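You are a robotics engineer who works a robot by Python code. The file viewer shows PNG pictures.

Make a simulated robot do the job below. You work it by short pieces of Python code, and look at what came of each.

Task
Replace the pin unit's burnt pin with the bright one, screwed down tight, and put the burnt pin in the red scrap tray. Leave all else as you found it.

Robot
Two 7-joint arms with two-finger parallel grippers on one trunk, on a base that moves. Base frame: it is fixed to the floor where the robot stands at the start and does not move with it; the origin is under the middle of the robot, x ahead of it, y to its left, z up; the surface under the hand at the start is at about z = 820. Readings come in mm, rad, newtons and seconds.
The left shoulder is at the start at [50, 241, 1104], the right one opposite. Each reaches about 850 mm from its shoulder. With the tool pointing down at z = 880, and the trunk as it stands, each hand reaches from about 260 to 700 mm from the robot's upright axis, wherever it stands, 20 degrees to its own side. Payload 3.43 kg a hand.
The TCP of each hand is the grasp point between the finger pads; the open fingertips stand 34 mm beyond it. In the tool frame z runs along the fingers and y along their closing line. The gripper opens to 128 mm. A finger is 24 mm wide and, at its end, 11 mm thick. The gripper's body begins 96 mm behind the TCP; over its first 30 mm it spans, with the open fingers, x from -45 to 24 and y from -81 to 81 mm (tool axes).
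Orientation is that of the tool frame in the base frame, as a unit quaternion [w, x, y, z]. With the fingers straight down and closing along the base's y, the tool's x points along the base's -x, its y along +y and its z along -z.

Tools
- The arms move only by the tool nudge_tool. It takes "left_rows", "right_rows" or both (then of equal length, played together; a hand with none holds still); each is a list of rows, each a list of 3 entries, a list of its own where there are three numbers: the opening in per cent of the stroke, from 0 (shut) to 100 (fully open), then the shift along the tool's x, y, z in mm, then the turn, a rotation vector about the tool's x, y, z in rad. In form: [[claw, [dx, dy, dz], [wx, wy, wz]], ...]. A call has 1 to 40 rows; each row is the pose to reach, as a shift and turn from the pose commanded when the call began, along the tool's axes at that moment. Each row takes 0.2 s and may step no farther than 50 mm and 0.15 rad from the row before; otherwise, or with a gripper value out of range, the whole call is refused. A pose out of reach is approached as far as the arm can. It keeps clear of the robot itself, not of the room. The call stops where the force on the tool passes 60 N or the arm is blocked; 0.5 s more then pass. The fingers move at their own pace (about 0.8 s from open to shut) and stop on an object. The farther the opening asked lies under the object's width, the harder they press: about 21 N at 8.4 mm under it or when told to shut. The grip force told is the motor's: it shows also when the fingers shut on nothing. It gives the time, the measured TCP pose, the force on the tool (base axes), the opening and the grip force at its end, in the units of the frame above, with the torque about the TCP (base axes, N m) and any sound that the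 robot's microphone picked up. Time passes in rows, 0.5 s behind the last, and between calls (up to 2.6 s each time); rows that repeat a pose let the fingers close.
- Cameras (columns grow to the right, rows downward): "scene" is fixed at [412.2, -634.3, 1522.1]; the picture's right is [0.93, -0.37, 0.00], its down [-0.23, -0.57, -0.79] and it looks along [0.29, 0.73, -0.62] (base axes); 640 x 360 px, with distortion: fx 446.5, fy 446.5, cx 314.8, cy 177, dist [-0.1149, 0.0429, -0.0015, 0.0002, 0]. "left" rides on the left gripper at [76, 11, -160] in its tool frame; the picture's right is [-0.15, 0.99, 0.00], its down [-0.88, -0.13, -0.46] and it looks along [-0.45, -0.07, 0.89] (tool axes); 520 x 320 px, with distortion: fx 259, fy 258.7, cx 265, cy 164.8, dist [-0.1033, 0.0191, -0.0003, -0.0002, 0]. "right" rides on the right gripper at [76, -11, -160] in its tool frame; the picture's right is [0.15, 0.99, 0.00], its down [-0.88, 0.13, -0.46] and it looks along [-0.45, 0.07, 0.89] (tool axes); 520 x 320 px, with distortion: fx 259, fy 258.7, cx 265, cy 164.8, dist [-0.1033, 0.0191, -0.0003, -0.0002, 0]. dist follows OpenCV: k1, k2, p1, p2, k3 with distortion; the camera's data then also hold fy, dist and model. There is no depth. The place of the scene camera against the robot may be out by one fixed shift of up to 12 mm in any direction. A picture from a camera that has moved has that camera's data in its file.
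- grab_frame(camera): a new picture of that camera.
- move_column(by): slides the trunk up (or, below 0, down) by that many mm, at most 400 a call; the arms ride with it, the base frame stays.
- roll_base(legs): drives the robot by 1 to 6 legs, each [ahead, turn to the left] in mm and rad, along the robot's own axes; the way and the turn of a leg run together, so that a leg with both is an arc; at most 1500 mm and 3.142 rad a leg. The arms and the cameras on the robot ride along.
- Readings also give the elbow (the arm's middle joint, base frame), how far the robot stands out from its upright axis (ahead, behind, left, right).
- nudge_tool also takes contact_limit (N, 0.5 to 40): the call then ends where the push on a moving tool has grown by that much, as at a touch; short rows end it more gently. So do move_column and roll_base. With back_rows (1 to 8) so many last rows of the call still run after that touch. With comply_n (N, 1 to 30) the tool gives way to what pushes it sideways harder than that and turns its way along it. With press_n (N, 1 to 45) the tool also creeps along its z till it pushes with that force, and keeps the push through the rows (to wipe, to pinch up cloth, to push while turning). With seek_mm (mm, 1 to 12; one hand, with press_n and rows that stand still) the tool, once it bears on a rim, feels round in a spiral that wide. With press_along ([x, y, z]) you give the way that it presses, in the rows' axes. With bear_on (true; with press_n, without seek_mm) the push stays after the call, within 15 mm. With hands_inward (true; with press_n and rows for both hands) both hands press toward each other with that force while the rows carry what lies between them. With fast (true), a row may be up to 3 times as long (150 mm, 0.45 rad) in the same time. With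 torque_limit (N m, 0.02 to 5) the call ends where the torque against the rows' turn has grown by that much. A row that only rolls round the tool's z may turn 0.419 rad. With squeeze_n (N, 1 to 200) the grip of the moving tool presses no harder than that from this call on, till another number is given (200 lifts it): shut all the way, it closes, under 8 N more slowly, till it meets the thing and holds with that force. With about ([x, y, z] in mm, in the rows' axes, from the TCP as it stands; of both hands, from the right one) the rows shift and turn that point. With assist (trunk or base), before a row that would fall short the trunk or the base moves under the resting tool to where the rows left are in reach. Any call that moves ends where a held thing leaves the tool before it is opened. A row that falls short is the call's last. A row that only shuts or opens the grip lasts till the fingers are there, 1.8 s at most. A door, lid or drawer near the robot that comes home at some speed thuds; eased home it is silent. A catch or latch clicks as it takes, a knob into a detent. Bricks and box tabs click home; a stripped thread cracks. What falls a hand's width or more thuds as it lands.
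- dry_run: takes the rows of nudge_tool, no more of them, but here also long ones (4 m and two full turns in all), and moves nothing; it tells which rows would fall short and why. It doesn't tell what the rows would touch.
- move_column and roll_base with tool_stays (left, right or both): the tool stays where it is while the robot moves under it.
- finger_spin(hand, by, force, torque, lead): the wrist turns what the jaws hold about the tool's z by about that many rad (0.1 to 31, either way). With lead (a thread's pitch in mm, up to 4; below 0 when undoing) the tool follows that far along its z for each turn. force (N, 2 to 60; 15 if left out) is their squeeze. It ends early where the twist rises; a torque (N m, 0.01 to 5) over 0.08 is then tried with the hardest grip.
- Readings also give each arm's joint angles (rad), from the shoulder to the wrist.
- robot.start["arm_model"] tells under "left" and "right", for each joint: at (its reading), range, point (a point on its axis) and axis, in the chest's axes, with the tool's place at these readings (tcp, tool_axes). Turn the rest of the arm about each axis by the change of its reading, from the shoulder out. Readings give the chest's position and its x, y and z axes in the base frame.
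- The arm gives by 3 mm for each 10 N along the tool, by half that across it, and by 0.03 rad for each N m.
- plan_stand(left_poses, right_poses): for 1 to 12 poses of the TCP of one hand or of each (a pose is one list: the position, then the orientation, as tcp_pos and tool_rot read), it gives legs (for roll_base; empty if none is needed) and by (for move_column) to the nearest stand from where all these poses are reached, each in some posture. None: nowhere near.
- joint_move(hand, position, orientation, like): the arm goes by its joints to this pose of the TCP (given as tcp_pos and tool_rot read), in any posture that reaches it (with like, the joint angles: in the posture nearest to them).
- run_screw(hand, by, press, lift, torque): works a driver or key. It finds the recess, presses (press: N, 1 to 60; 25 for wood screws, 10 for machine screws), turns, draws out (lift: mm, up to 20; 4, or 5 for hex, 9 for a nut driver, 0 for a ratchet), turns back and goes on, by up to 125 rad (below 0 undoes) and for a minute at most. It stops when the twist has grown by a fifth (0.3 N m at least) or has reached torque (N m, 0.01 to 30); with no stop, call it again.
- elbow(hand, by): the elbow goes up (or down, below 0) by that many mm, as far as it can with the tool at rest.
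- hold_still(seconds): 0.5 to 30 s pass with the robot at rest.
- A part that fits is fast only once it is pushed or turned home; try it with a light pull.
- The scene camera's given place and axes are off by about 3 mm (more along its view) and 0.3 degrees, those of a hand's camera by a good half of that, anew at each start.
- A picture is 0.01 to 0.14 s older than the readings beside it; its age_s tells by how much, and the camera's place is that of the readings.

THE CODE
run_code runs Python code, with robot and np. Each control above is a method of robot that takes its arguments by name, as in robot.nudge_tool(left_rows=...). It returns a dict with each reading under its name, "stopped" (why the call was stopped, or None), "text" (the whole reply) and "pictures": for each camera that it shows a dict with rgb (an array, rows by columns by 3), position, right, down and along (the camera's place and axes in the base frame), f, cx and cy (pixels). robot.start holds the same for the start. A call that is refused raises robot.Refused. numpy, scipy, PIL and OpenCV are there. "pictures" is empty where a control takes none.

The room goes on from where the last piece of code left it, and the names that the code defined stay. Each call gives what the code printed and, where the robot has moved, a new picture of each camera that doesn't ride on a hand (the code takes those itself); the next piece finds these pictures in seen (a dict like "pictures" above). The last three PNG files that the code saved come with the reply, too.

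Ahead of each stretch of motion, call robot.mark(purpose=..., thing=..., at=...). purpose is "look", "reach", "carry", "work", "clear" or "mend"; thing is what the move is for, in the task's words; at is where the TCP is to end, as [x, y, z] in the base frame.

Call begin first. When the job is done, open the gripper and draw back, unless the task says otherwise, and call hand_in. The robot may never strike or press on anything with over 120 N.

Request:
begin()

```text
The code runs in /workdir/runs/start0.
time_s: 0.0
left_tcp_pos: [302.2, 320.7, 1162.6]
left_tool_rot: [0.0, 0.0, 1.0, 0.0]
left_wrist_force: [-0.1, -1.3, 0.4]
left_wrist_torque: [0.0, 0.01, 0.0]
left_grip_width: 128.0
left_gripper_force: 0.1
left_joint angles: [0.072, 2.288, 0.518, 1.868, -0.686, 1.796, -2.564]
left_elbow: [50.5, 467.3, 1314.5]
right_tcp_pos: [369.2, 42.1, 1072.4]
right_tool_rot: [0.0, -0.001, 1.0, 0.001]
right_wrist_force: [0.4, 0.6, -0.7]
right_wrist_torque: [0.03, 0.01, -0.01]
right_grip_width: 127.9
right_gripper_force: 0.0
right_joint angles: [2.122, 0.091, -1.55, 1.497, -1.026, 1.674, -1.702]
right_elbow: [317.7, -249.6, 1267.8]
trunk travel left (down, up): [-275.0, 126.0]
robot x, y, heading: [-1.4, 3.7, -0.004]
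stands out: [415.0, 280.0, 543.0, 303.0]
chest position: [-1.4, -0.4, 1102.8]
chest axes: [[1.0, 0.0, 0.0], [0.0, 1.0, 0.0], [0.0, 0.0, 1.0]]
at 0 s; pictures: scene
```

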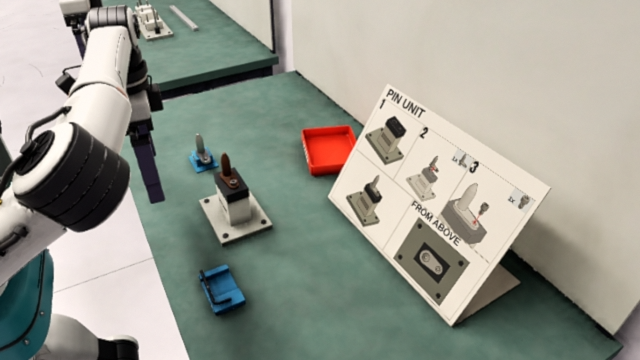

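```python
import numpy as np, cv2
from PIL import Image
print(robot.start.keys())
print(robot.start['arm_model'])
def save(p,name,scale=1,crop=None):
    im=p['rgb'] if isinstance(p,dict) else p
    if crop: im=im[crop[1]:crop[3],crop[0]:crop[2]]
    im=cv2.resize(np.ascontiguousarray(im),None,fx=scale,fy=scale,interpolation=cv2.INTER_CUBIC)
    Image.fromarray(im).save(name)
P0={}
for c in ['scene','left','right']:
    r=robot.grab_frame(camera=c)
    P0[c]=r['pictures'][c]
    print(c,{k:v for k,v in P0[c].items() if k!='rgb'})
save(P0['scene'],'s.png',4,(320,70,560,335))
save(P0['left'],'l.png',2)
save(P0['right'],'r.png',2)
```

```text
dict_keys(['stopped', 'text', 'time_s', 'left_tcp_pos', 'left_tool_rot', 'left_wrist_force', 'left_wrist_torque', 'left_grip_width', 'left_gripper_force', 'left_joint angles', 'left_elbow', 'right_tcp_pos', 'right_tool_rot', 'right_wrist_force', 'right_wrist_torque', 'right_grip_width', 'right_gripper_force', 'right_joint angles', 'right_elbow', 'trunk travel left (down, up)', 'robot x, y, heading', 'stands out', 'chest position', 'chest axes', 'pictures', 'arm_model'])
{'left': {'at': [0.07103, 2.28795, 0.51836, 1.86768, -0.68661, 1.79559, -2.56389], 'range': [[-1.15192, 2.96706], [-0.40143, 2.56563], [-2.56563, 2.56563], [0.03491, 2.51327], [-2.86234, 2.86234], [-2.00713, 2.00713], [-3.00197, 3.00197]], 'point': [[50.0, 176.7, 0.0], [50.0, 241.1, 0.0], [45.7, 311.2, 61.0], [52.3, 468.3, 211.9], [134.8, 429.7, 248.4], [301.4, 321.2, 294.0], [301.4, 321.2, 239.0]], 'axis': [[0.0, -1.0, 0.0], [0.9975, 0.0, 0.071], [0.0466, -0.7537, -0.6556], [0.5407, 0.5709, -0.6179], [-0.8168, 0.5319, -0.2233], [0.5457, 0.838, 0.0001], [-0.0004, 0.0001, 1.0]], 'slides': [False, False, False, False, False, False, False], 'tcp': [301.5, 321.2, 58.0], 'tool_axes':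 [[-1.0, -0.0005, -0.0004], [-0.0005, 1.0, -0.0001], [0.0004, -0.0001, -1.0]]}, 'right': {'at': [2.12267, 0.09146, -1.54985, 1.49662, -1.0259, 1.6736, -1.70117], 'range': [[-1.15192, 2.96706], [-0.40143, 2.56563], [-2.56563, 2.56563], [0.03491, 2.51327], [-2.86234, 2.86234], [-2.00713, 2.00713], [-3.00197, 3.00197]], 'point': [[50.0, -176.8, 0.0], [50.0, -241.2, 0.0], [128.9, -249.6, 48.6], [314.2, -249.5, 163.2], [343.4, -158.2, 183.5], [369.8, 43.0, 204.8], [369.9, 43.1, 149.8]], 'axis': [[0.0, -1.0, 0.0], [0.5243, 0.0, -0.8516], [0.848, -0.0913, 0.5221], [-0.5258, -0.0209, 0.8504], [0.1294, 0.9861, 0.1043], [-0.9915, 0.1301, -0.0003], [0.0005, 0.0016, -1.0]], 'slides': [False, False, False, False, False, False, False], 'tcp': [370.0, 43.4, -31.2], 'tool_axes': [[-1.0, 0.0001, -0.0005], [0.0001, 1.0, 0.0016], [0.0005, 0.0016, -1.0]]}}
scene {'position': array([ 412.2, -634.3, 1522.1]), 'right': array([ 0.9282, -0.372 ,  0.    ]), 'down': array([-0.2296, -0.573 , -0.7868]), 'along': array([ 0.2926,  0.7303, -0.6172]), 'f': 446.5, 'cx': 314.8, 'cy': 177.0, 'fy': 446.5, 'dist': array([-0.1149,  0.0429, -0.0015,  0.0002,  0.    ]), 'model': 'radial', 'age_s': 0.042}
left {'position': array([ 224.6,  332.4, 1320.9]), 'right': array([0.1461, 0.9893, 0.0014]), 'down': array([ 0.8801, -0.1306,  0.4564]), 'along': array([ 0.4516, -0.0655, -0.8898]), 'f': 259.0, 'cx': 265.0, 'cy': 164.8, 'fy': 258.7, 'dist': array([-0.1033,  0.0191, -0.0003, -0.0002,  0.    ]), 'model': 'radial', 'age_s': 0.034}
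right {'position': array([ 294.4,   32. , 1232.4]), 'right': array([-1.464e-01,  9.892e-01, -1.000e-04]), 'down': array([0.8803, 0.1304, 0.4562]), 'along': array([ 0.4513,  0.0666, -0.8899]), 'f': 259.0, 'cx': 265.0, 'cy': 164.8, 'fy': 258.7, 'dist': array([-0.1033,  0.0191, -0.0003, -0.0002,  0.    ]), 'model': 'radial', 'age_s': 0.05}
at 0 s; pictures: s.png, l.png, r.png
```

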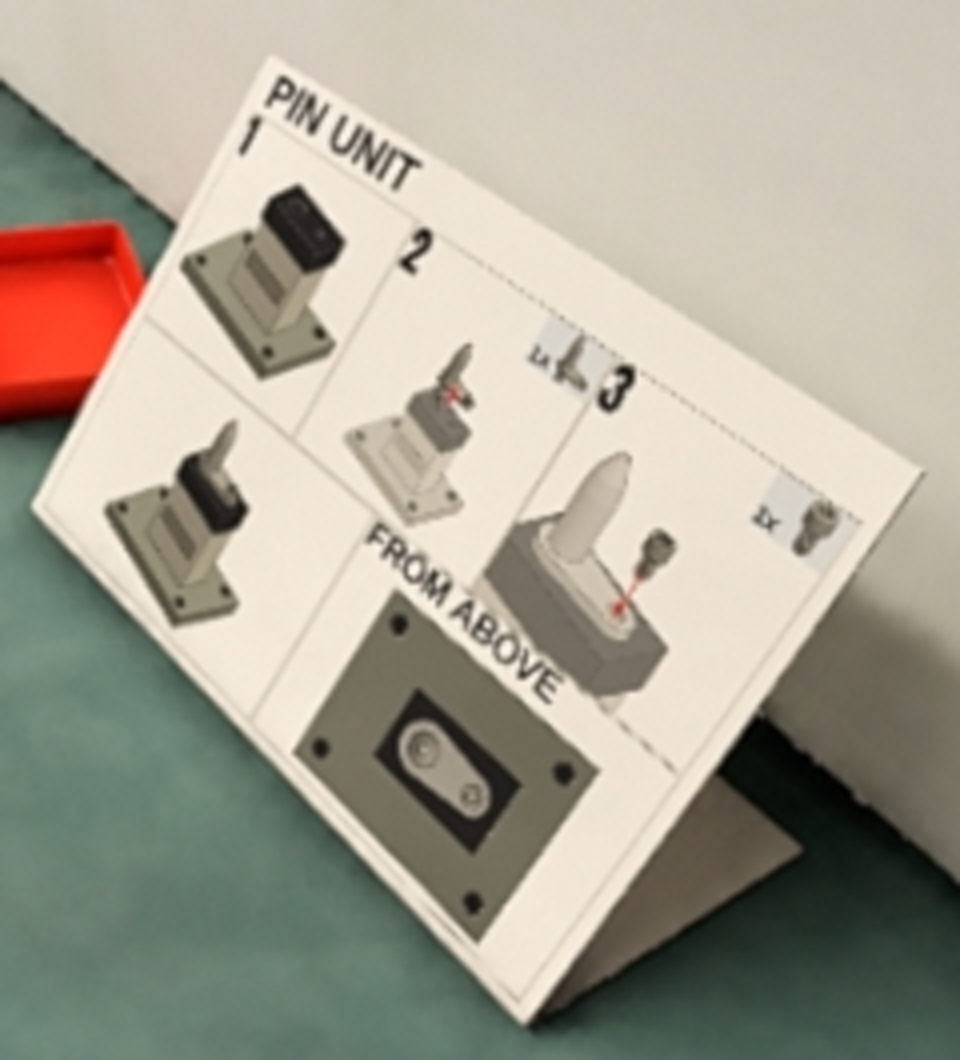

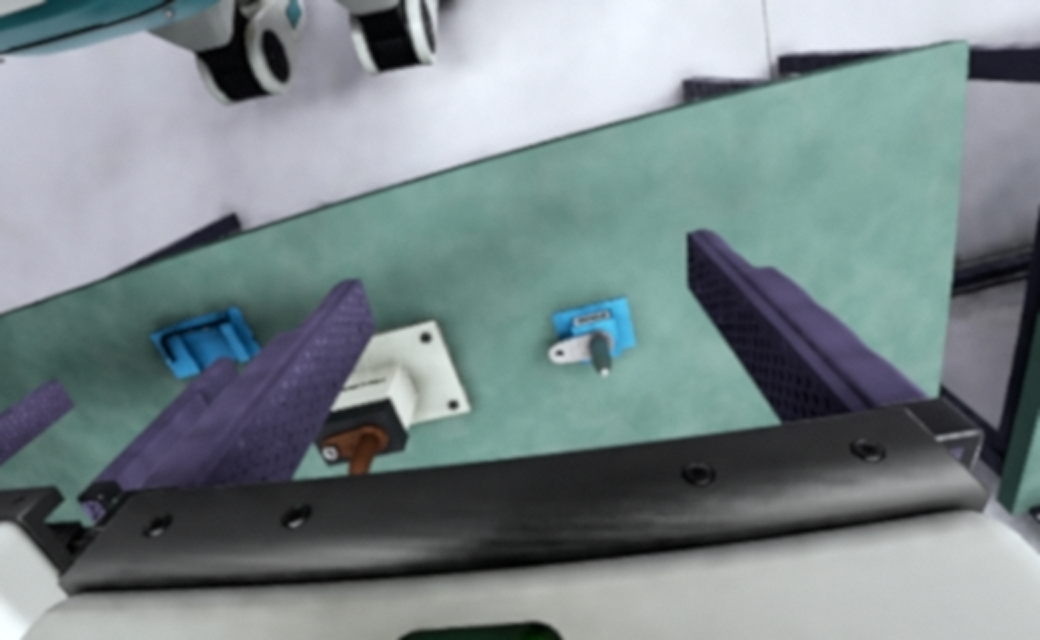

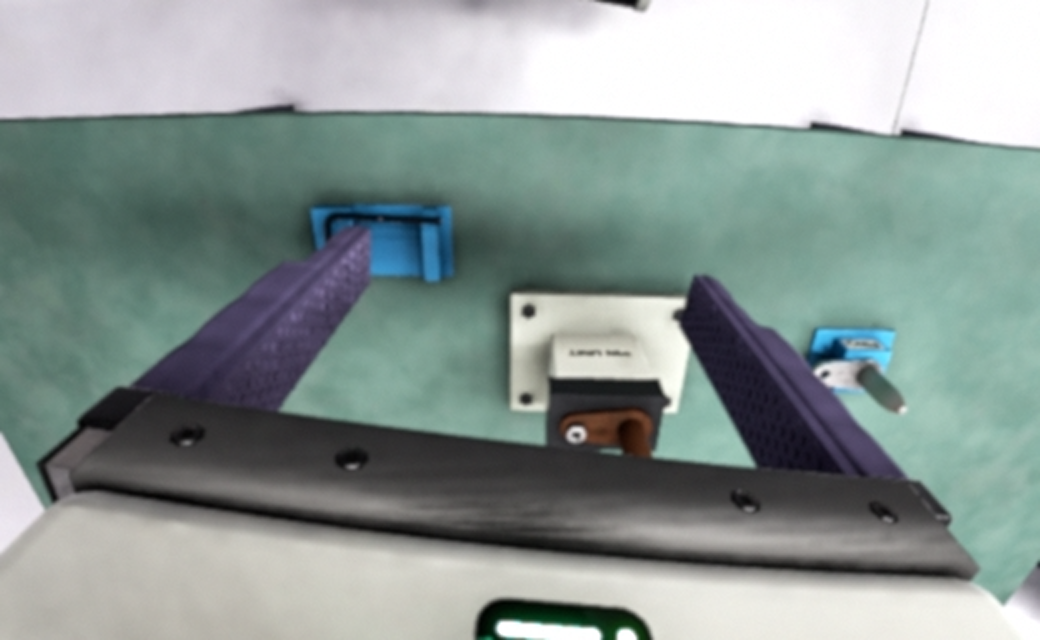

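```python
def grab(c,n=6):
    ps=[robot.grab_frame(camera=c)['pictures'][c] for i in range(n)]
    p=dict(ps[-1]); p['rgb']=np.clip(np.mean([q['rgb'].astype(float) for q in ps],0)+.5,0,255).astype(np.uint8)
    return p
for c in ['scene','left','right']: P0[c]=grab(c,8)
def zoom(p,crop,scale,gamma=1.0,grid=10):
    im=p['rgb'][crop[1]:crop[3],crop[0]:crop[2]]
    im=(255*(im/255.)**gamma).astype(np.uint8)
    im=cv2.resize(np.ascontiguousarray(im),None,fx=scale,fy=scale,interpolation=cv2.INTER_CUBIC)
    if grid:
        for u in range((crop[0]//grid+1)*grid,crop[2],grid):
            x=int((u-crop[0]+.5)*scale); cv2.line(im,(x,0),(x,8),(255,255,0),1); cv2.putText(im,str(u),(x-12,20),0,0.4,(255,255,0),1)
        for v in range((crop[1]//grid+1)*grid,crop[3],grid):
            y=int((v-crop[1]+.5)*scale); cv2.line(im,(0,y),(8,y),(255,255,0),1); cv2.putText(im,str(v),(10,y+4),0,0.4,(255,255,0),1)
    return im
def sv(im,name): Image.fromarray(im).save(name)
sv(zoom(P0['scene'],(175,120,290,250),8,0.8),'a.png')
sv(zoom(P0['scene'],(185,250,260,325),12,0.8),'b.png')
sv(zoom(P0['right'],(145,90,240,150),11,0.8),'c.png')
```

```text
at 0 s; pictures: a.png, b.png, c.png
```

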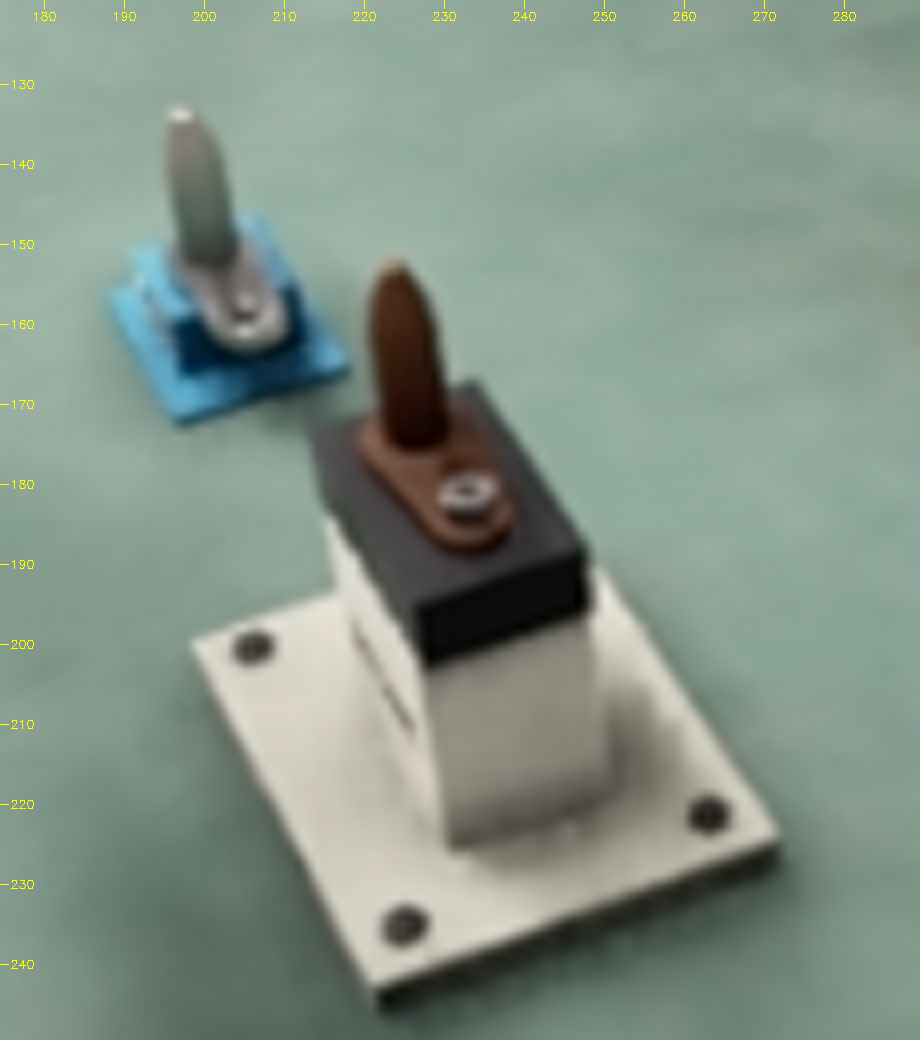

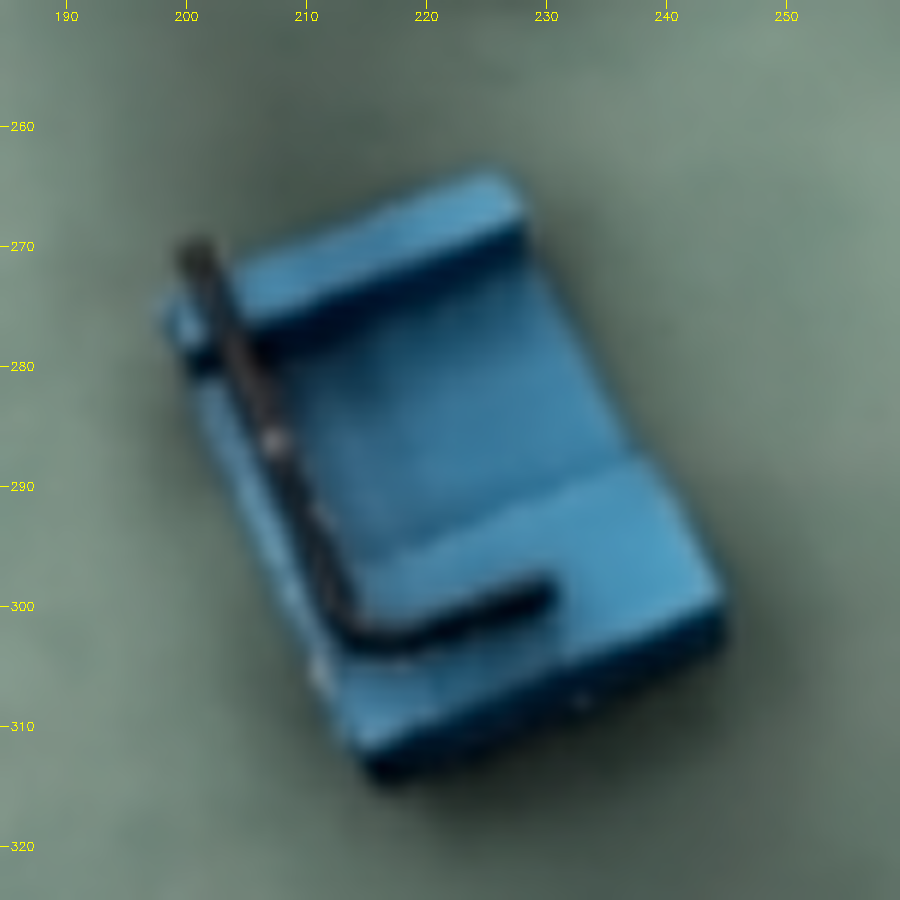

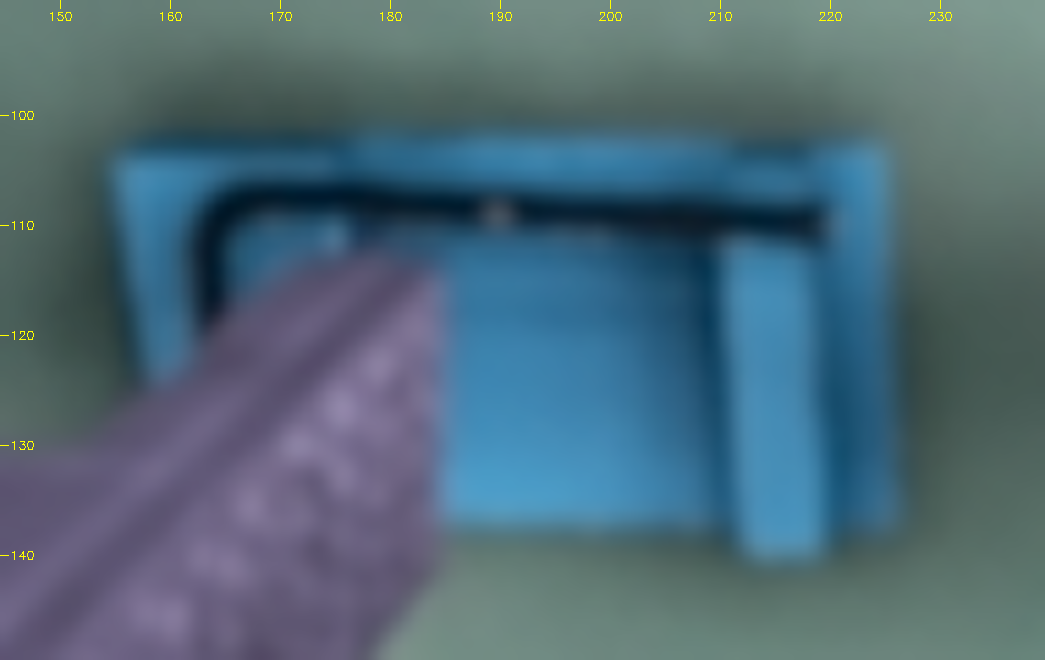

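```python
sv(zoom(P0['right'],(245,135,355,240),9,0.8),'a.png')
sv(zoom(P0['right'],(395,150,465,215),13,0.9),'b.png')
sv(zoom(P0['left'],(145,135,330,245),6,0.9),'c.png')
```

```text
at 0 s; pictures: a.png, b.png, c.png
```

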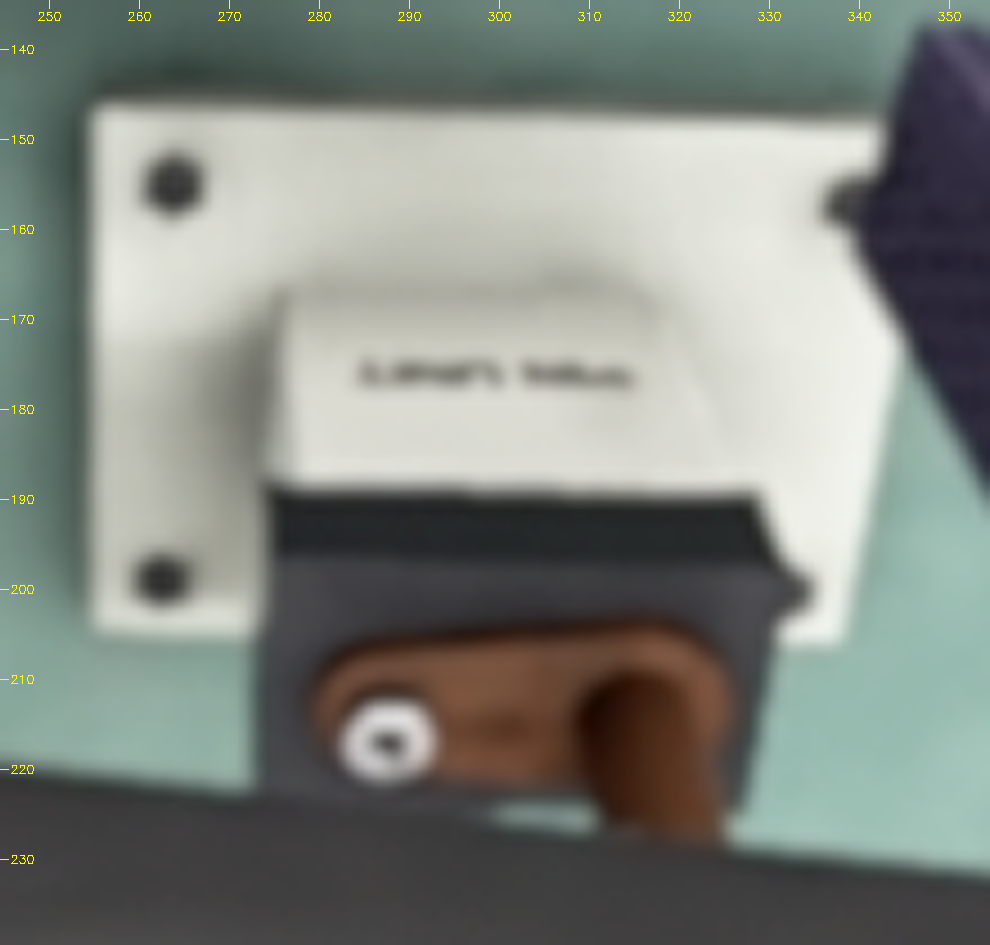

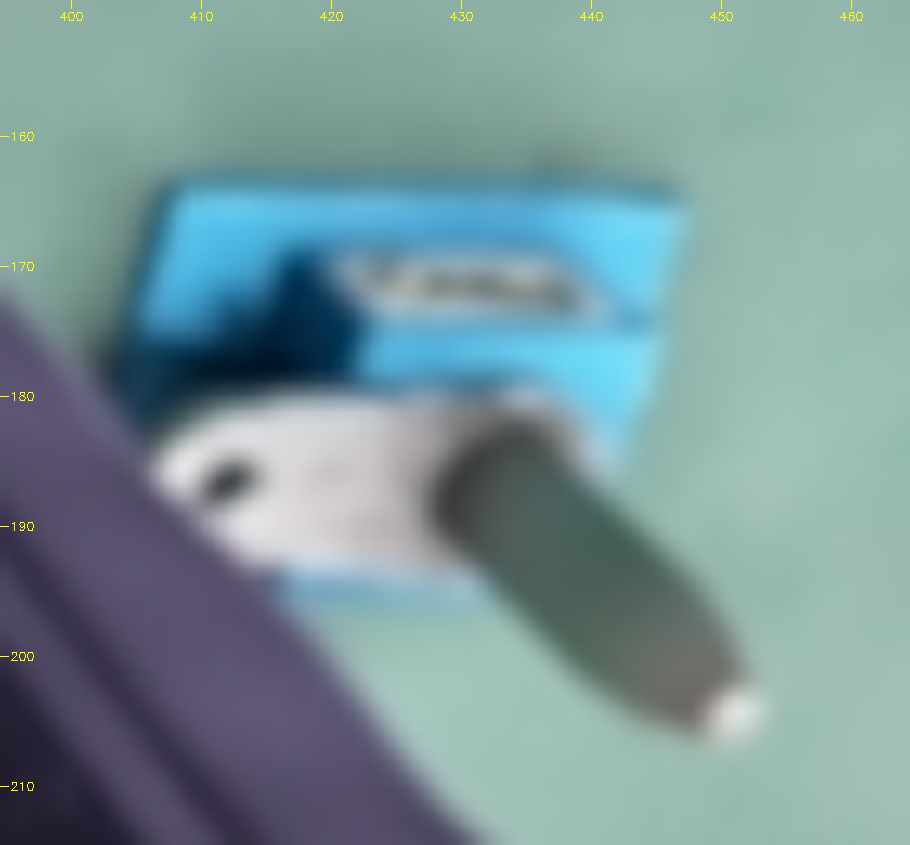

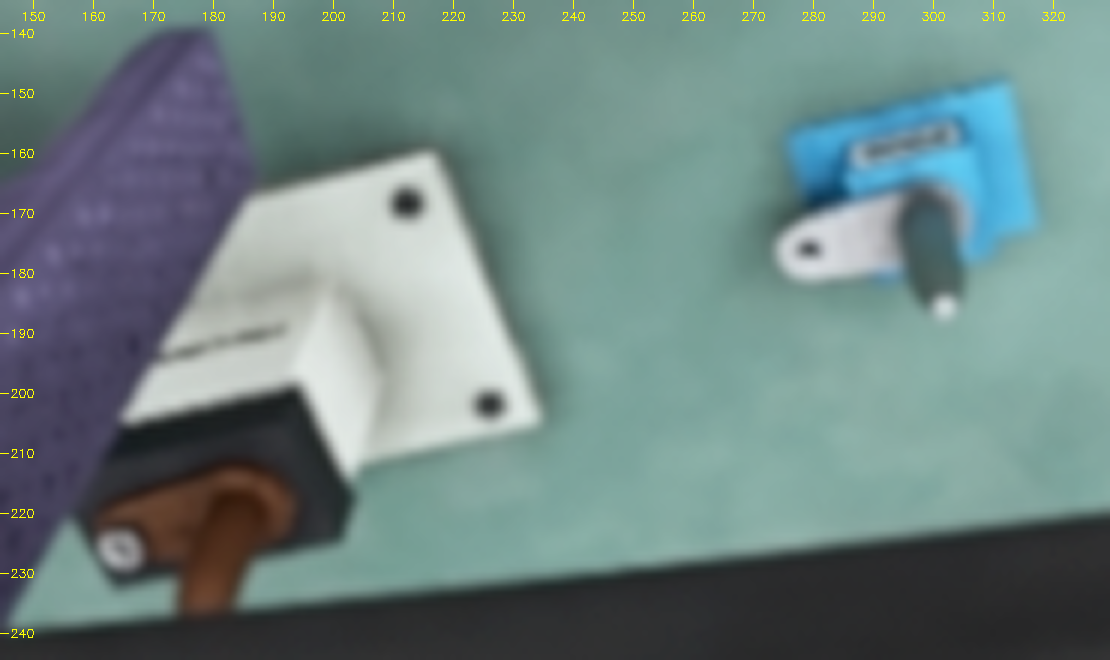

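```python
from scipy.spatial.transform import Rotation as Rot
from scipy.optimize import least_squares
np.set_printoptions(precision=2,suppress=True,linewidth=150)
def Kof(p): return np.array([[p['f'],0,p['cx']],[0,p['fy'],p['cy']],[0,0,1.]])
def Rof(p):
    M=np.array([p['right'],p['down'],p['along']],float).T
    U,S,V=np.linalg.svd(M); return U@V
def ray(p,uv):
    x=cv2.undistortPointsIter(np.array([[uv]],float),Kof(p),p['dist'],None,None,(3,100,1e-10))[0,0]
    d=Rof(p)@np.array([x[0],x[1],1]); return np.array(p['position'],float),d/np.linalg.norm(d)
def proj(p,X):
    X=np.atleast_2d(np.array(X,float)); Xc=(X-p['position'])@Rof(p)
    return cv2.projectPoints(Xc,np.zeros(3),np.zeros(3),Kof(p),p['dist'])[0][:,0].squeeze()
def atz(p,uv,z):
    o,d=ray(p,uv); return o+d*(z-o[2])/d[2]
def tri(obs):
    A=np.zeros((3,3));b=np.zeros(3)
    for p,uv in obs:
        o,d=ray(p,uv);M=np.eye(3)-np.outer(d,d);A+=M;b+=M@o
    X=np.linalg.solve(A,b)
    return X,[np.round(proj(p,X)-uv,1) for p,uv in obs]
S,L,R=P0['scene'],P0['left'],P0['right']
pts={
'screw':dict(s=(232.9,181.1),l=(164.6,226),r=(287.8,217.0)),
'boltNL':dict(s=(206.2,200.4),l=(212.3,168.3),r=(339.2,157)),
'boltFL':dict(l=(226.1,201.9),r=(331.8,200.3)),
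'boltNR':dict(s=(225,235.2),r=(263.8,155.1)),
'boltFR':dict(s=(263,221.4),r=(262.6,199.1)),
'sparetip':dict(s=(197,133.7),l=(301.9,185.6),r=(451,204.4)),
'sparehole':dict(s=(204.8,158.3),l=(279.3,175.8),r=(412,186.6)),
'keyend':dict(s=(200.7,270.7),r=(219.7,109.7)),
'keyglint':dict(s=(207.3,286.2),r=(189.8,108.8)),
'blockNL':dict(s=(213,172.3),r=(331.5,197.7)),
'standNL':dict(s=(188.2,156),l=(313,148),r=(447.3,165.3)),
'standNR':dict(s=(196.7,171.8),l=(275.5,156.5),r=(407.7,163.7)),
}
cm=dict(s=S,l=L,r=R)
for k,v in pts.items():
    print(k,*tri([(cm[c],uv) for c,uv in v.items()]))
    if 'l' in v and 'r' in v: print('    LR',*tri([(cm[c],v[c]) for c in 'lr']))
```

```text
screw [519.52  97.14 944.27] [array([-1.2,  1.1]), array([0.7, 0.8]), array([-0.4,  1.2])]
    LR [516.58  97.04 945.34] [array([-0., -0.]), array([-0. ,  0.1])]
boltNL [463.85 185.34 837.09] [array([-1.2,  1.1]), array([0.4, 0.7]), array([0.1, 1.3])]
    LR [462.09 184.76 836.47] [array([-0. , -0.1]), array([-0. ,  0.1])]
boltFL [550.4  195.51 837.59] [array([-0. , -0.2]), array([-0. ,  0.2])]
    LR [550.4  195.51 837.59] [array([-0. , -0.2]), array([-0. ,  0.2])]
boltNR [480.29  57.99 836.87] [array([-1.,  1.]), array([0.3, 1.8])]
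boltFR [569.1   68.78 836.89] [array([-0.7,  1. ]), array([0.4, 1.4])]
sparetip [486.88 364.48 910.67] [array([-0.7,  0.8]), array([0.4, 0.3]), array([-0. ,  1.1])]
    LR [485.45 363.8  910.58] [array([-0.1, -0.3]), array([-0. ,  0.3])]
sparehole [491.02 324.14 858.01] [array([-0.9,  1.1]), array([0.3, 0.8]), array([0.4, 1. ])]
    LR [489.91 323.66 856.47] [array([0., 0.]), array([ 0., -0.])]
keyend [412.39 -21.47 838.17] [array([-1.3,  0.9]), array([0.3, 1.9])]
keyglint [416.6  -67.22 841.69] [array([-1.4,  1. ]), array([0.4, 2.1])]
blockNL [488.7  157.05 932.17] [array([-1. ,  1.5]), array([0.8, 2.7])]
standNL [454.58 401.81 823.78] [array([-0.9,  1.1]), array([0.4, 0.9]), array([0.3, 1. ])]
    LR [453.2  401.34 822.47] [array([0., 0.]), array([ 0., -0.])]
standNR [463.16 321.43 824.  ] [array([-1.2,  1.3]), array([0.5, 1.1]), array([0.3, 1.1])]
    LR [461.36 320.76 822.79] [array([0. , 0.1]), array([ 0. , -0.1])]
at 0 s; pictures: none, as the robot has not moved
```

```python
names=list(pts)
X0=np.array([tri([(cm[c],uv) for c,uv in pts[k].items()])[0] for k in names])
def mod(p,dp,dr):
    q=dict(p); q['position']=np.array(p['position'])+dp
    M=Rot.from_rotvec(dr).as_matrix()@Rof(p); q['right'],q['down'],q['along']=M.T; return q
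def res(x):
    c2=dict(s=mod(S,x[0:3],x[3:6]),l=mod(L,x[6:9],x[9:12]),r=mod(R,x[12:15],x[15:18]))
    X=x[18:].reshape(-1,3); r=[]
    for k,Xk in zip(names,X):
        for c,uv in pts[k].items(): r+=list((proj(c2[c],Xk)-uv)/(0.7 if k in('keyend','keyglint','blockNL','standNL','standNR') else 0.3))
    r+=list(x[0:3]/7)+list(x[3:6]/0.004)+list(x[6:9]/1.3)+list(x[9:12]/0.003)+list(x[12:15]/1.3)+list(x[15:18]/0.003)
    return np.array(r)
sol=least_squares(res,np.r_[np.zeros(18),X0.ravel()],x_scale='jac')
x=sol.x;print(x[:18].reshape(6,3)*np.array([1,1000]*3)[:,None],sol.cost)
for k,X in zip(names,x[18:].reshape(-1,3)):print(k,X)
SC=(x[0:3].copy(),x[3:6].copy())
S2=mod(S,*SC);L2=mod(L,x[6:9],x[9:12]);R2=mod(R,x[12:15],x[15:18])
for z in (838,841):
  print('z',z)
  for n,uv in dict(end=(200.7,270.7),c1=(205,280),c2=(212,298),s1=(220,301.8),send=(230.5,298.7)).items(): print(n,atz(S2,uv,z))
  for n,uv in dict(end=(219.7,109.7),c1=(200,108.9),c2=(172,107.4),s1=(163.3,113),s2=(163.7,118)).items(): print('R',n,atz(R2,uv,z))
print('rail',tri([(S2,(225.5,264)),(R2,(219.5,140.5))]),tri([(S2,(228.5,267.5)),(R2,(211.7,140.5))]))
for n,uv in dict(a=(155,103.3),b=(225.3,102),c=(226.5,138),d=(185,137.5)).items(): print('rack',n,atz(R2,uv,823))
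for n,uv in dict(a=(215,312),b=(245,299.5),c=(238,287.5),d=(197.5,275),e=(225.5,264),f=(228.5,267.5)).items(): print('rackS',n,atz(S2,uv,836))
for n,uv in dict(a=(213,172.3),b=(233.5,167),c=(247.5,188),d=(226.5,195)).items(): print('block',n,atz(S2,uv,932))
sv(zoom(S,(290,110,370,190),11,0.9),'a.png')
sv(zoom(L,(65,140,140,200),12,0.8),'b.png')
```

```text
[[-5.93 -1.97  1.38]
 [-1.23  0.67 -1.29]
 [ 0.3   0.14 -0.67]
 [ 0.1   0.2   1.26]
 [-0.1  -0.07  0.62]
 [ 1.8  -0.12  0.76]] 4.799481690717469
screw [517.46  97.75 944.51]
boltNL [461.95 185.65 837.08]
boltFL [550.17 196.44 838.12]
boltNR [477.46  57.79 836.82]
boltFR [566.15  68.51 837.19]
sparetip [484.58 364.13 911.75]
sparehole [488.95 324.04 858.49]
keyend [409.7  -21.61 837.43]
keyglint [413.86 -67.45 840.86]
blockNL [484.95 155.59 933.32]
standNL [452.44 401.47 824.53]
standNR [461.07 321.39 824.4 ]
z 838
end [409.58 -22.18 838.  ]
c1 [412.94 -48.44 838.  ]
c2 [416.68 -95.53 838.  ]
s1 [ 428.8  -109.39  838.  ]
send [ 448.77 -109.55  838.  ]
R end [409.62 -21.52 838.  ]
R c1 [412.59 -52.22 838.  ]
R c2 [416.11 -96.32 838.  ]
R s1 [ 427.06 -110.32  838.  ]
R s2 [ 435.27 -109.83  838.  ]
z 841
end [409.56 -24.87 841.  ]
c1 [412.91 -51.01 841.  ]
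c2 [416.64 -97.9  841.  ]
s1 [ 428.7 -111.7  841. ]
send [ 448.58 -111.86  841.  ]
R end [408.74 -21.11 841.  ]
R c1 [411.69 -51.58 841.  ]
R c2 [415.18 -95.34 841.  ]
R s1 [ 426.05 -109.24  841.  ]
R s2 [ 434.2  -108.75  841.  ]
rail (array([461.35, -18.9 , 834.38]), [array([ 0.5, -0.5]), array([-0.2, -0.8])]) (array([463.89, -31.39, 835.18]), [array([ 0.1, -0.1]), array([-0. , -0.2])])
rack a [ 417.54 -129.19  823.  ]
rack b [400.18 -15.61 823.  ]
rack c [461.32  -8.51 823.  ]
rack d [470.48 -79.05 823.  ]
rackS a [ 415.18 -126.78  836.  ]
rackS b [ 473.79 -119.6   836.  ]
rackS c [468.66 -87.67 836.  ]
rackS d [401.52 -29.   836.  ]
rackS e [459.97 -21.18 836.  ]
rackS f [463.46 -32.34 836.  ]
block a [486.54 159.56 932.  ]
block b [533.06 161.58 932.  ]
block c [542.81  79.15 932.  ]
block d [496.72  73.35 932.  ]
at 0 s; pictures: a.png, b.png
```

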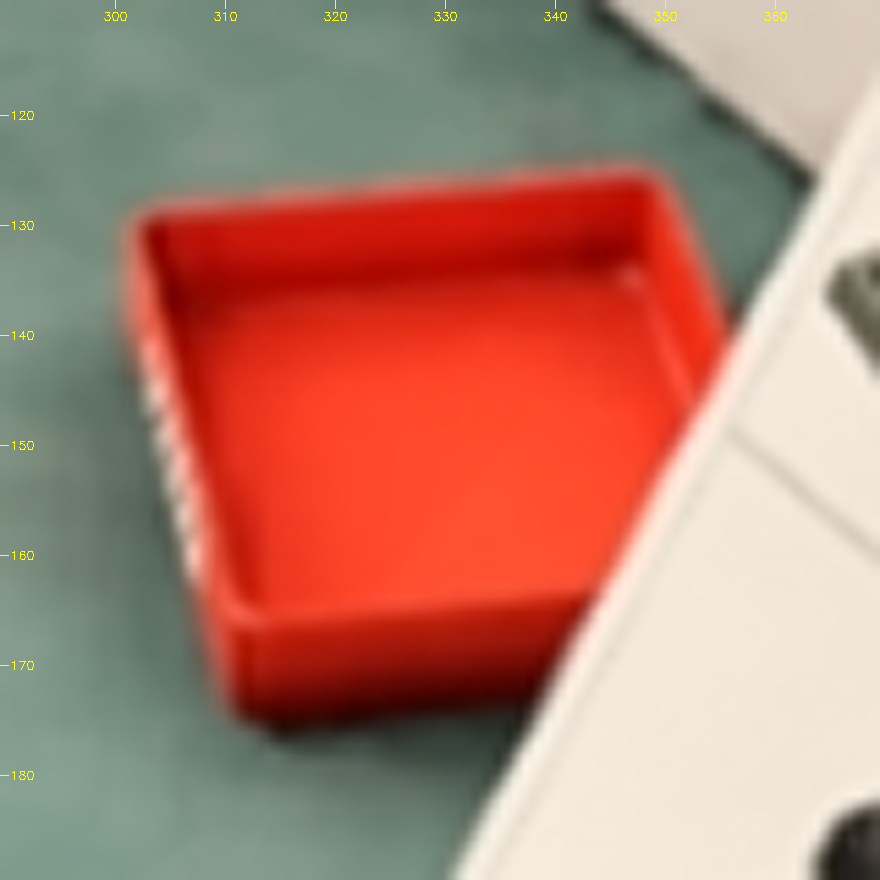

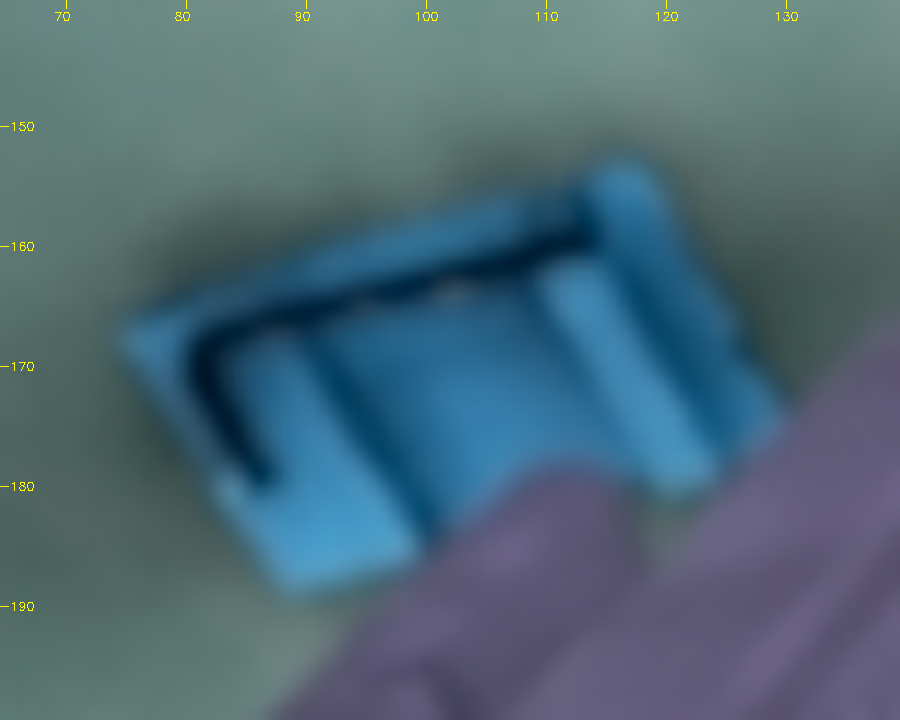

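```python
for n,uv in dict(a=(301.5,128.5),b=(349,124.5),c=(310.5,166.5),d=(343,163)).items(): print('trayrim',n,atz(S2,uv,848))
print('tray foot',atz(S2,(312,176),820),atz(S2,(338,173.5),820))
for n,uv in dict(a=(328,196.5),b=(452,326),c=(520,283)).items(): print('card',n,atz(S2,uv,820))
for z in (1000,1020,1040,1060): print(z,atz(S2,(387.5,84),z),atz(S2,(551,187.5),z))
print('pin tip',[atz(S2,(223.8,152.3),z) for z in (985,990,995)])
print('pin base',atz(R2,(315,214),938),atz(S2,(226.3,172.5),938))
print('table edge',atz(S2,(180,360-1),820),atz(S2,(130,190),820),atz(S2,(298,71),820))
sv(zoom(S,(110,70,190,215),7,0.7),'a.png')
sv(zoom(L,(330,105,490,225),7,0.7),'b.png')
sv(zoom(R,(40,105,200,225),7,0.7),'c.png')
```

```text
trayrim a [774.64 381.19 848.  ]
trayrim b [909.3  350.49 848.  ]
trayrim c [732.46 204.07 848.  ]
trayrim d [814.76 186.98 848.  ]
tray foot [734.72 199.81 820.  ] [800.65 184.52 820.  ]
card a [740.96 110.74 820.  ]
card b [ 807.57 -306.87  820.  ]
card c [ 992.59 -279.07  820.  ]
1000 [ 976.11  273.5  1000.  ] [1057.52 -216.53 1000.  ]
1020 [ 954.34  238.75 1020.  ] [1032.64 -232.57 1020.  ]
1040 [ 932.57  203.99 1040.  ] [1007.76 -248.6  1040.  ]
1060 [ 910.8   169.23 1060.  ] [ 982.88 -264.64 1060.  ]
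pin tip [array([514.92, 148.47, 985.  ]), array([513.91, 141.18, 990.  ]), array([512.9 , 133.89, 995.  ])]
pin base [511.9  137.16 938.  ] [512.51 139.95 938.  ]
table edge [ 337.61 -188.34  820.  ] [290.76 316.78 820.  ] [917.74 801.37 820.  ]
at 0 s; pictures: a.png, b.png, c.png
```

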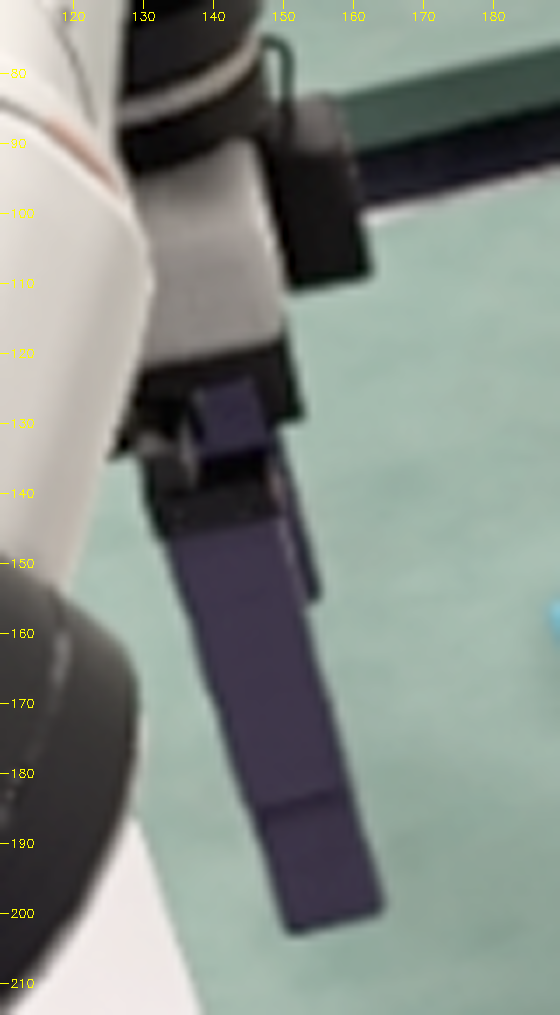

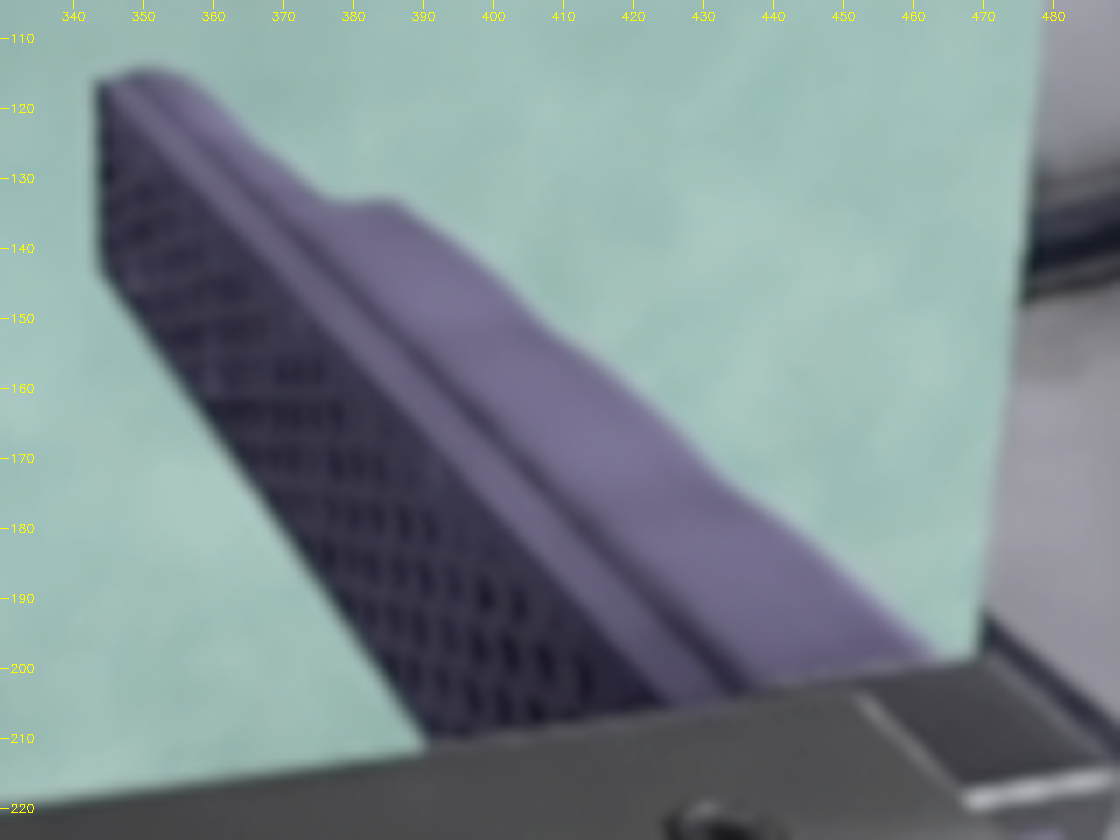

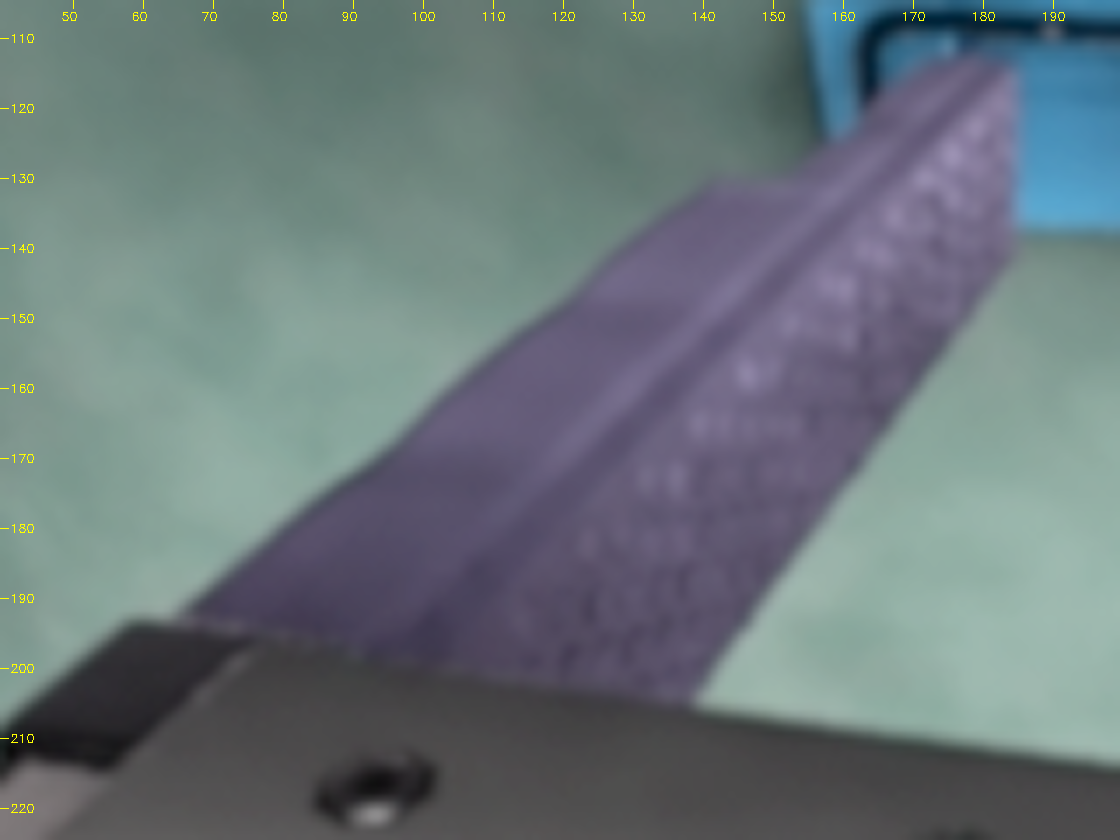

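```python
def q2R(q): return Rot.from_quat([q[1],q[2],q[3],q[0]]).as_matrix()
def R2q(M):
    q=Rot.from_matrix(M).as_quat(); return [float(q[3]),float(q[0]),float(q[1]),float(q[2])]
st=robot.start
def toolcam(p,pos,q):
    M=q2R(q); c=dict(p); c['position']=M.T@(p['position']-np.array(pos)); c['right'],c['down'],c['along']=(M.T@Rof(p)).T; return c
TC={'right':toolcam(R,st['right_tcp_pos'],st['right_tool_rot']),'left':toolcam(L,st['left_tcp_pos'],st['left_tool_rot'])}
for h in TC: print(h,TC[h]['position'],Rof(TC[h]))
def atplane(p,uv,n,c):
    o,d=ray(p,uv); n=np.array(n,float); return o+d*(c-n@o)/(n@d)
for uv in [(343.5,116),(351,114),(357,116),(376,133),(386,133.5),(407,151),(433,173),(462,198),(425,205)]:
    print('L',uv,atplane(TC['left'],uv,[1,0,0],12))
print(proj(TC['left'],[[12,64,34],[-12,64,34],[12,75,34]]))
print(proj(TC['right'],[[12,-64,34],[-12,-64,34],[12,-75,34],[12,64,34],[-12,64,34]]))
for uv in [(185,114),(177,112),(154,131),(141,130),(121,147),(95,169),(66,192)]:
    print('R',uv,atplane(TC['right'],uv,[1,0,0],12))
print(st['text'])
import inspect
print([m for m in dir(robot) if not m.startswith('_')])
```

```text
right [  74.82   -9.63 -160.02] [[ 0.14 -0.88 -0.45]
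 [ 0.99  0.13  0.06]
 [ 0.   -0.46  0.89]]
left [  77.6   11.7 -158.3] [[-0.15 -0.88 -0.45]
 [ 0.99 -0.13 -0.07]
 [-0.   -0.46  0.89]]
L (343.5, 116) [12.   64.32 36.83]
L (351, 114) [12.   71.01 39.31]
L (357, 116) [12.   73.66 32.63]
L (376, 133) [12.   73.85 -5.07]
L (386, 133.5) [12.   79.19 -7.92]
L (407, 151) [ 12.    79.44 -34.91]
L (433, 173) [ 12.    79.71 -59.5 ]
L (462, 198) [ 12.    79.95 -79.82]
L (425, 205) [ 12.    64.23 -80.71]
[[344.09 117.11]
 [344.5  145.45]
 [358.14 115.27]]
[[184.26 112.9 ]
 [183.95 141.4 ]
 [170.24 111.09]
 [344.9  135.44]
 [337.03 161.86]]
R (185, 114) [ 12.   -62.73  31.55]
R (177, 112) [ 12.   -69.66  33.91]
R (154, 131) [ 12.   -70.71  -9.8 ]
R (141, 130) [ 12.   -78.56 -10.87]
R (121, 147) [ 12.   -78.01 -37.39]
R (95, 169) [ 12.   -77.73 -62.21]
R (66, 192) [ 12.   -78.36 -81.35]
time_s: 0.0
left_tcp_pos: [302.2, 320.7, 1162.6]
left_tool_rot: [0.0, 0.0, 1.0, 0.0]
left_wrist_force: [-0.1, -1.3, 0.4]
left_wrist_torque: [0.0, 0.01, 0.0]
left_grip_width: 128.0
left_gripper_force: 0.1
left_joint angles: [0.072, 2.288, 0.518, 1.868, -0.686, 1.796, -2.564]
left_elbow: [50.5, 467.3, 1314.5]
right_tcp_pos: [369.2, 42.1, 1072.4]
right_tool_rot: [0.0, -0.001, 1.0, 0.001]
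right_wrist_force: [0.4, 0.6, -0.7]
right_wrist_torque: [0.03, 0.01, -0.01]
right_grip_width: 127.9
right_gripper_force: 0.0
right_joint angles: [2.122, 0.091, -1.55, 1.497, -1.026, 1.674, -1.702]
right_elbow: [317.7, -249.6, 1267.8]
trunk travel left (down, up): [-275.0, 126.0]
robot x, y, heading: [-1.4, 3.7, -0.004]
stands out: [415.0, 280.0, 543.0, 303.0]
chest position: [-1.4, -0.4, 1102.8]
chest axes: [[1.0, 0.0, 0.0], [0.0, 1.0, 0.0], [0.0, 0.0, 1.0]]
['Refused', 'start']
at 0 s; pictures: none, as the robot has not moved
```

```python
AM=robot.start['arm_model']
def fk(h,q,chest,full=False):
    m=AM[h]; M=np.eye(3); t=np.zeros(3); P=[]
    for i in range(7):
        a=np.array(m['axis'][i]);a=a/np.linalg.norm(a); p=np.array(m['point'][i])
        P.append(M@p+t+chest)
        Ri=Rot.from_rotvec(a*(q[i]-m['at'][i])).as_matrix()
        t=t+M@(p-Ri@p); M=M@Ri
    pos=M@np.array(m['tcp'])+t+chest; Rt=M@np.array(m['tool_axes']).T
    return (pos,Rt,P) if full else (pos,Rt)
def ik(h,pos,Rt,q0,chest,w=0.5):
    rg=np.array(AM[h]['range'])
    def f(q):
        p,M=fk(h,q,chest); return np.r_[p-pos,300*Rot.from_matrix(M@Rt.T).as_rotvec(),w*(q-q0)]
    s=least_squares(f,np.clip(q0,rg[:,0]+.03,rg[:,1]-.03),bounds=(rg[:,0]+.02,rg[:,1]-.02))
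    return s.x,np.linalg.norm(s.fun[:6])
def Rz(a): return Rot.from_euler('z',a,degrees=True).as_matrix()
def Ry(a): return Rot.from_euler('y',a,degrees=True).as_matrix()
def Rx(a): return Rot.from_euler('x',a,degrees=True).as_matrix()
def frame(x,z):
    z=np.array(z,float);z/=np.linalg.norm(z);x=np.array(x,float);x=x-z*(x@z);x/=np.linalg.norm(x);return np.array([x,np.cross(z,x),z]).T
ST=dict(robot.start)
def upd(r):
    for k,v in r.items():
        if k!='pictures': ST[k]=v
    return r
def pose(h): return np.array(ST[h+'_tcp_pos'],float),q2R(ST[h+'_tool_rot'])
def rel(h,p,M,g,base=None):
    p0,M0=base if base is not None else pose(h)
    return [float(g),[float(v) for v in M0.T@(np.array(p)-p0)],[float(v) for v in Rot.from_matrix(M0.T@M).as_rotvec()]]
s30,c30=.5,np.sqrt(3)/2
def Rpick(t,yaw=5): return Rz(yaw)@frame([0,-1,0],[np.sin(np.radians(t)),0,-np.cos(np.radians(t))])
def Ruse(t,hd): return Rz(hd)@frame([0,1,0],[np.cos(np.radians(t)),0,-np.sin(np.radians(t))])
chest=np.array(ST['chest position'])
screw=np.array([517.3,97.5,945])
q0=np.array(ST['right_joint angles'])
for t in (0,30):
    M=Rpick(t); p=np.array([412.5,-55,838])-28.5*M[:,2]
    q,e=ik('right',p,M,q0,chest); print('pick',t,q,e,fk('right',q,chest,True)[2][3])
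    print(robot.dry_run(right_rows=[rel('right',p-60*M[:,2],M,30),rel('right',p,M,30)])['text'])
    for hd in (-10,10,30,50,70,90,110):
        M=Ruse(t,hd); p=screw+[0,0,29]-55*M[:,0]-28.5*M[:,2]
        qq=q.copy(); qq[6]=0
        q2,e=ik('right',p,M,qq,chest); print(' use',hd,q2,round(e,1),fk('right',q2,chest,True)[2][3])
```

```text
pick 0 [ 1.88  0.33 -1.92  2.04 -1.57  1.25 -2.98] 73.72019019530846 [ 336.14 -323.92 1186.77]
right hand would fall short: row 1, 2 (row 1: joint 7 at its end (1 is at the shoulder); short by 35.0 mm and 0.332 rad; another posture of the arm reaches the last pose; with assist the robot looks for a place from which the rows are in reach)
 use -10 [ 1.91 -0.38 -2.21  1.82 -2.47  1.98  0.9 ] 0.0 [ 317.8  -111.2  1186.66]
 use 10 [ 2.   -0.19 -2.36  2.06 -2.84  1.74  0.97] 0.0 [ 328.39 -168.99 1216.59]
 use 30 [ 2.34 -0.38 -2.55  2.12 -2.84  1.42  1.34] 55.8 [ 264.43 -115.67 1287.36]
 use 50 [ 0.7   0.54 -0.96  1.94 -2.84  0.34 -0.99] 0.0 [ 234.63 -387.79  901.49]
 use 70 [ 1.42  0.61 -1.77  1.6  -2.36 -0.35 -0.95] 0.0 [ 309.98 -403.74 1059.24]
 use 90 [ 1.6   0.32 -2.12  1.08 -2.5  -0.97 -0.56] 0.0 [ 348.47 -322.7  1100.61]
 use 110 [ 1.4  -0.12 -2.26  0.13 -2.53 -1.65 -0.25] 17.8 [ 348.14 -188.66 1039.73]
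pick 30 [ 2.04  0.3  -2.12  2.27 -2.02  1.15 -2.71] 0.0025682339683282943 [ 322.57 -316.69 1228.51]
every row is in reach
 use -10 [ 2.1  -0.14 -1.95  1.85 -2.06  1.58  0.63] 0.0 [ 314.53 -178.66 1250.52]
 use 10 [ 2.05  0.14 -1.96  2.05 -2.35  1.33  0.42] 0.0 [ 327.03 -265.18 1238.54]
 use 30 [ 1.97  0.4  -1.97  2.07 -2.52  0.93  0.09] 0.0 [ 320.87 -345.53 1210.38]
 use 50 [ 1.98  0.51 -2.05  1.91 -2.35  0.39 -0.35] 0.0 [ 308.36 -377.31 1205.82]
 use 70 [ 1.46  0.54 -1.41  1.6  -1.41  0.65 -1.86] 0.0 [ 323.17 -384.39 1075.83]
 use 90 [ 1.32  0.29 -1.08  1.14 -1.18  1.12 -2.49] 0.0 [ 343.45 -313.78 1036.77]
 use 110 [ 1.63 -0.19 -2.51  0.13 -2.72 -1.61 -0.08] 3.3 [ 350.84 -169.86 1104.87]
at 0 s; pictures: scene
```

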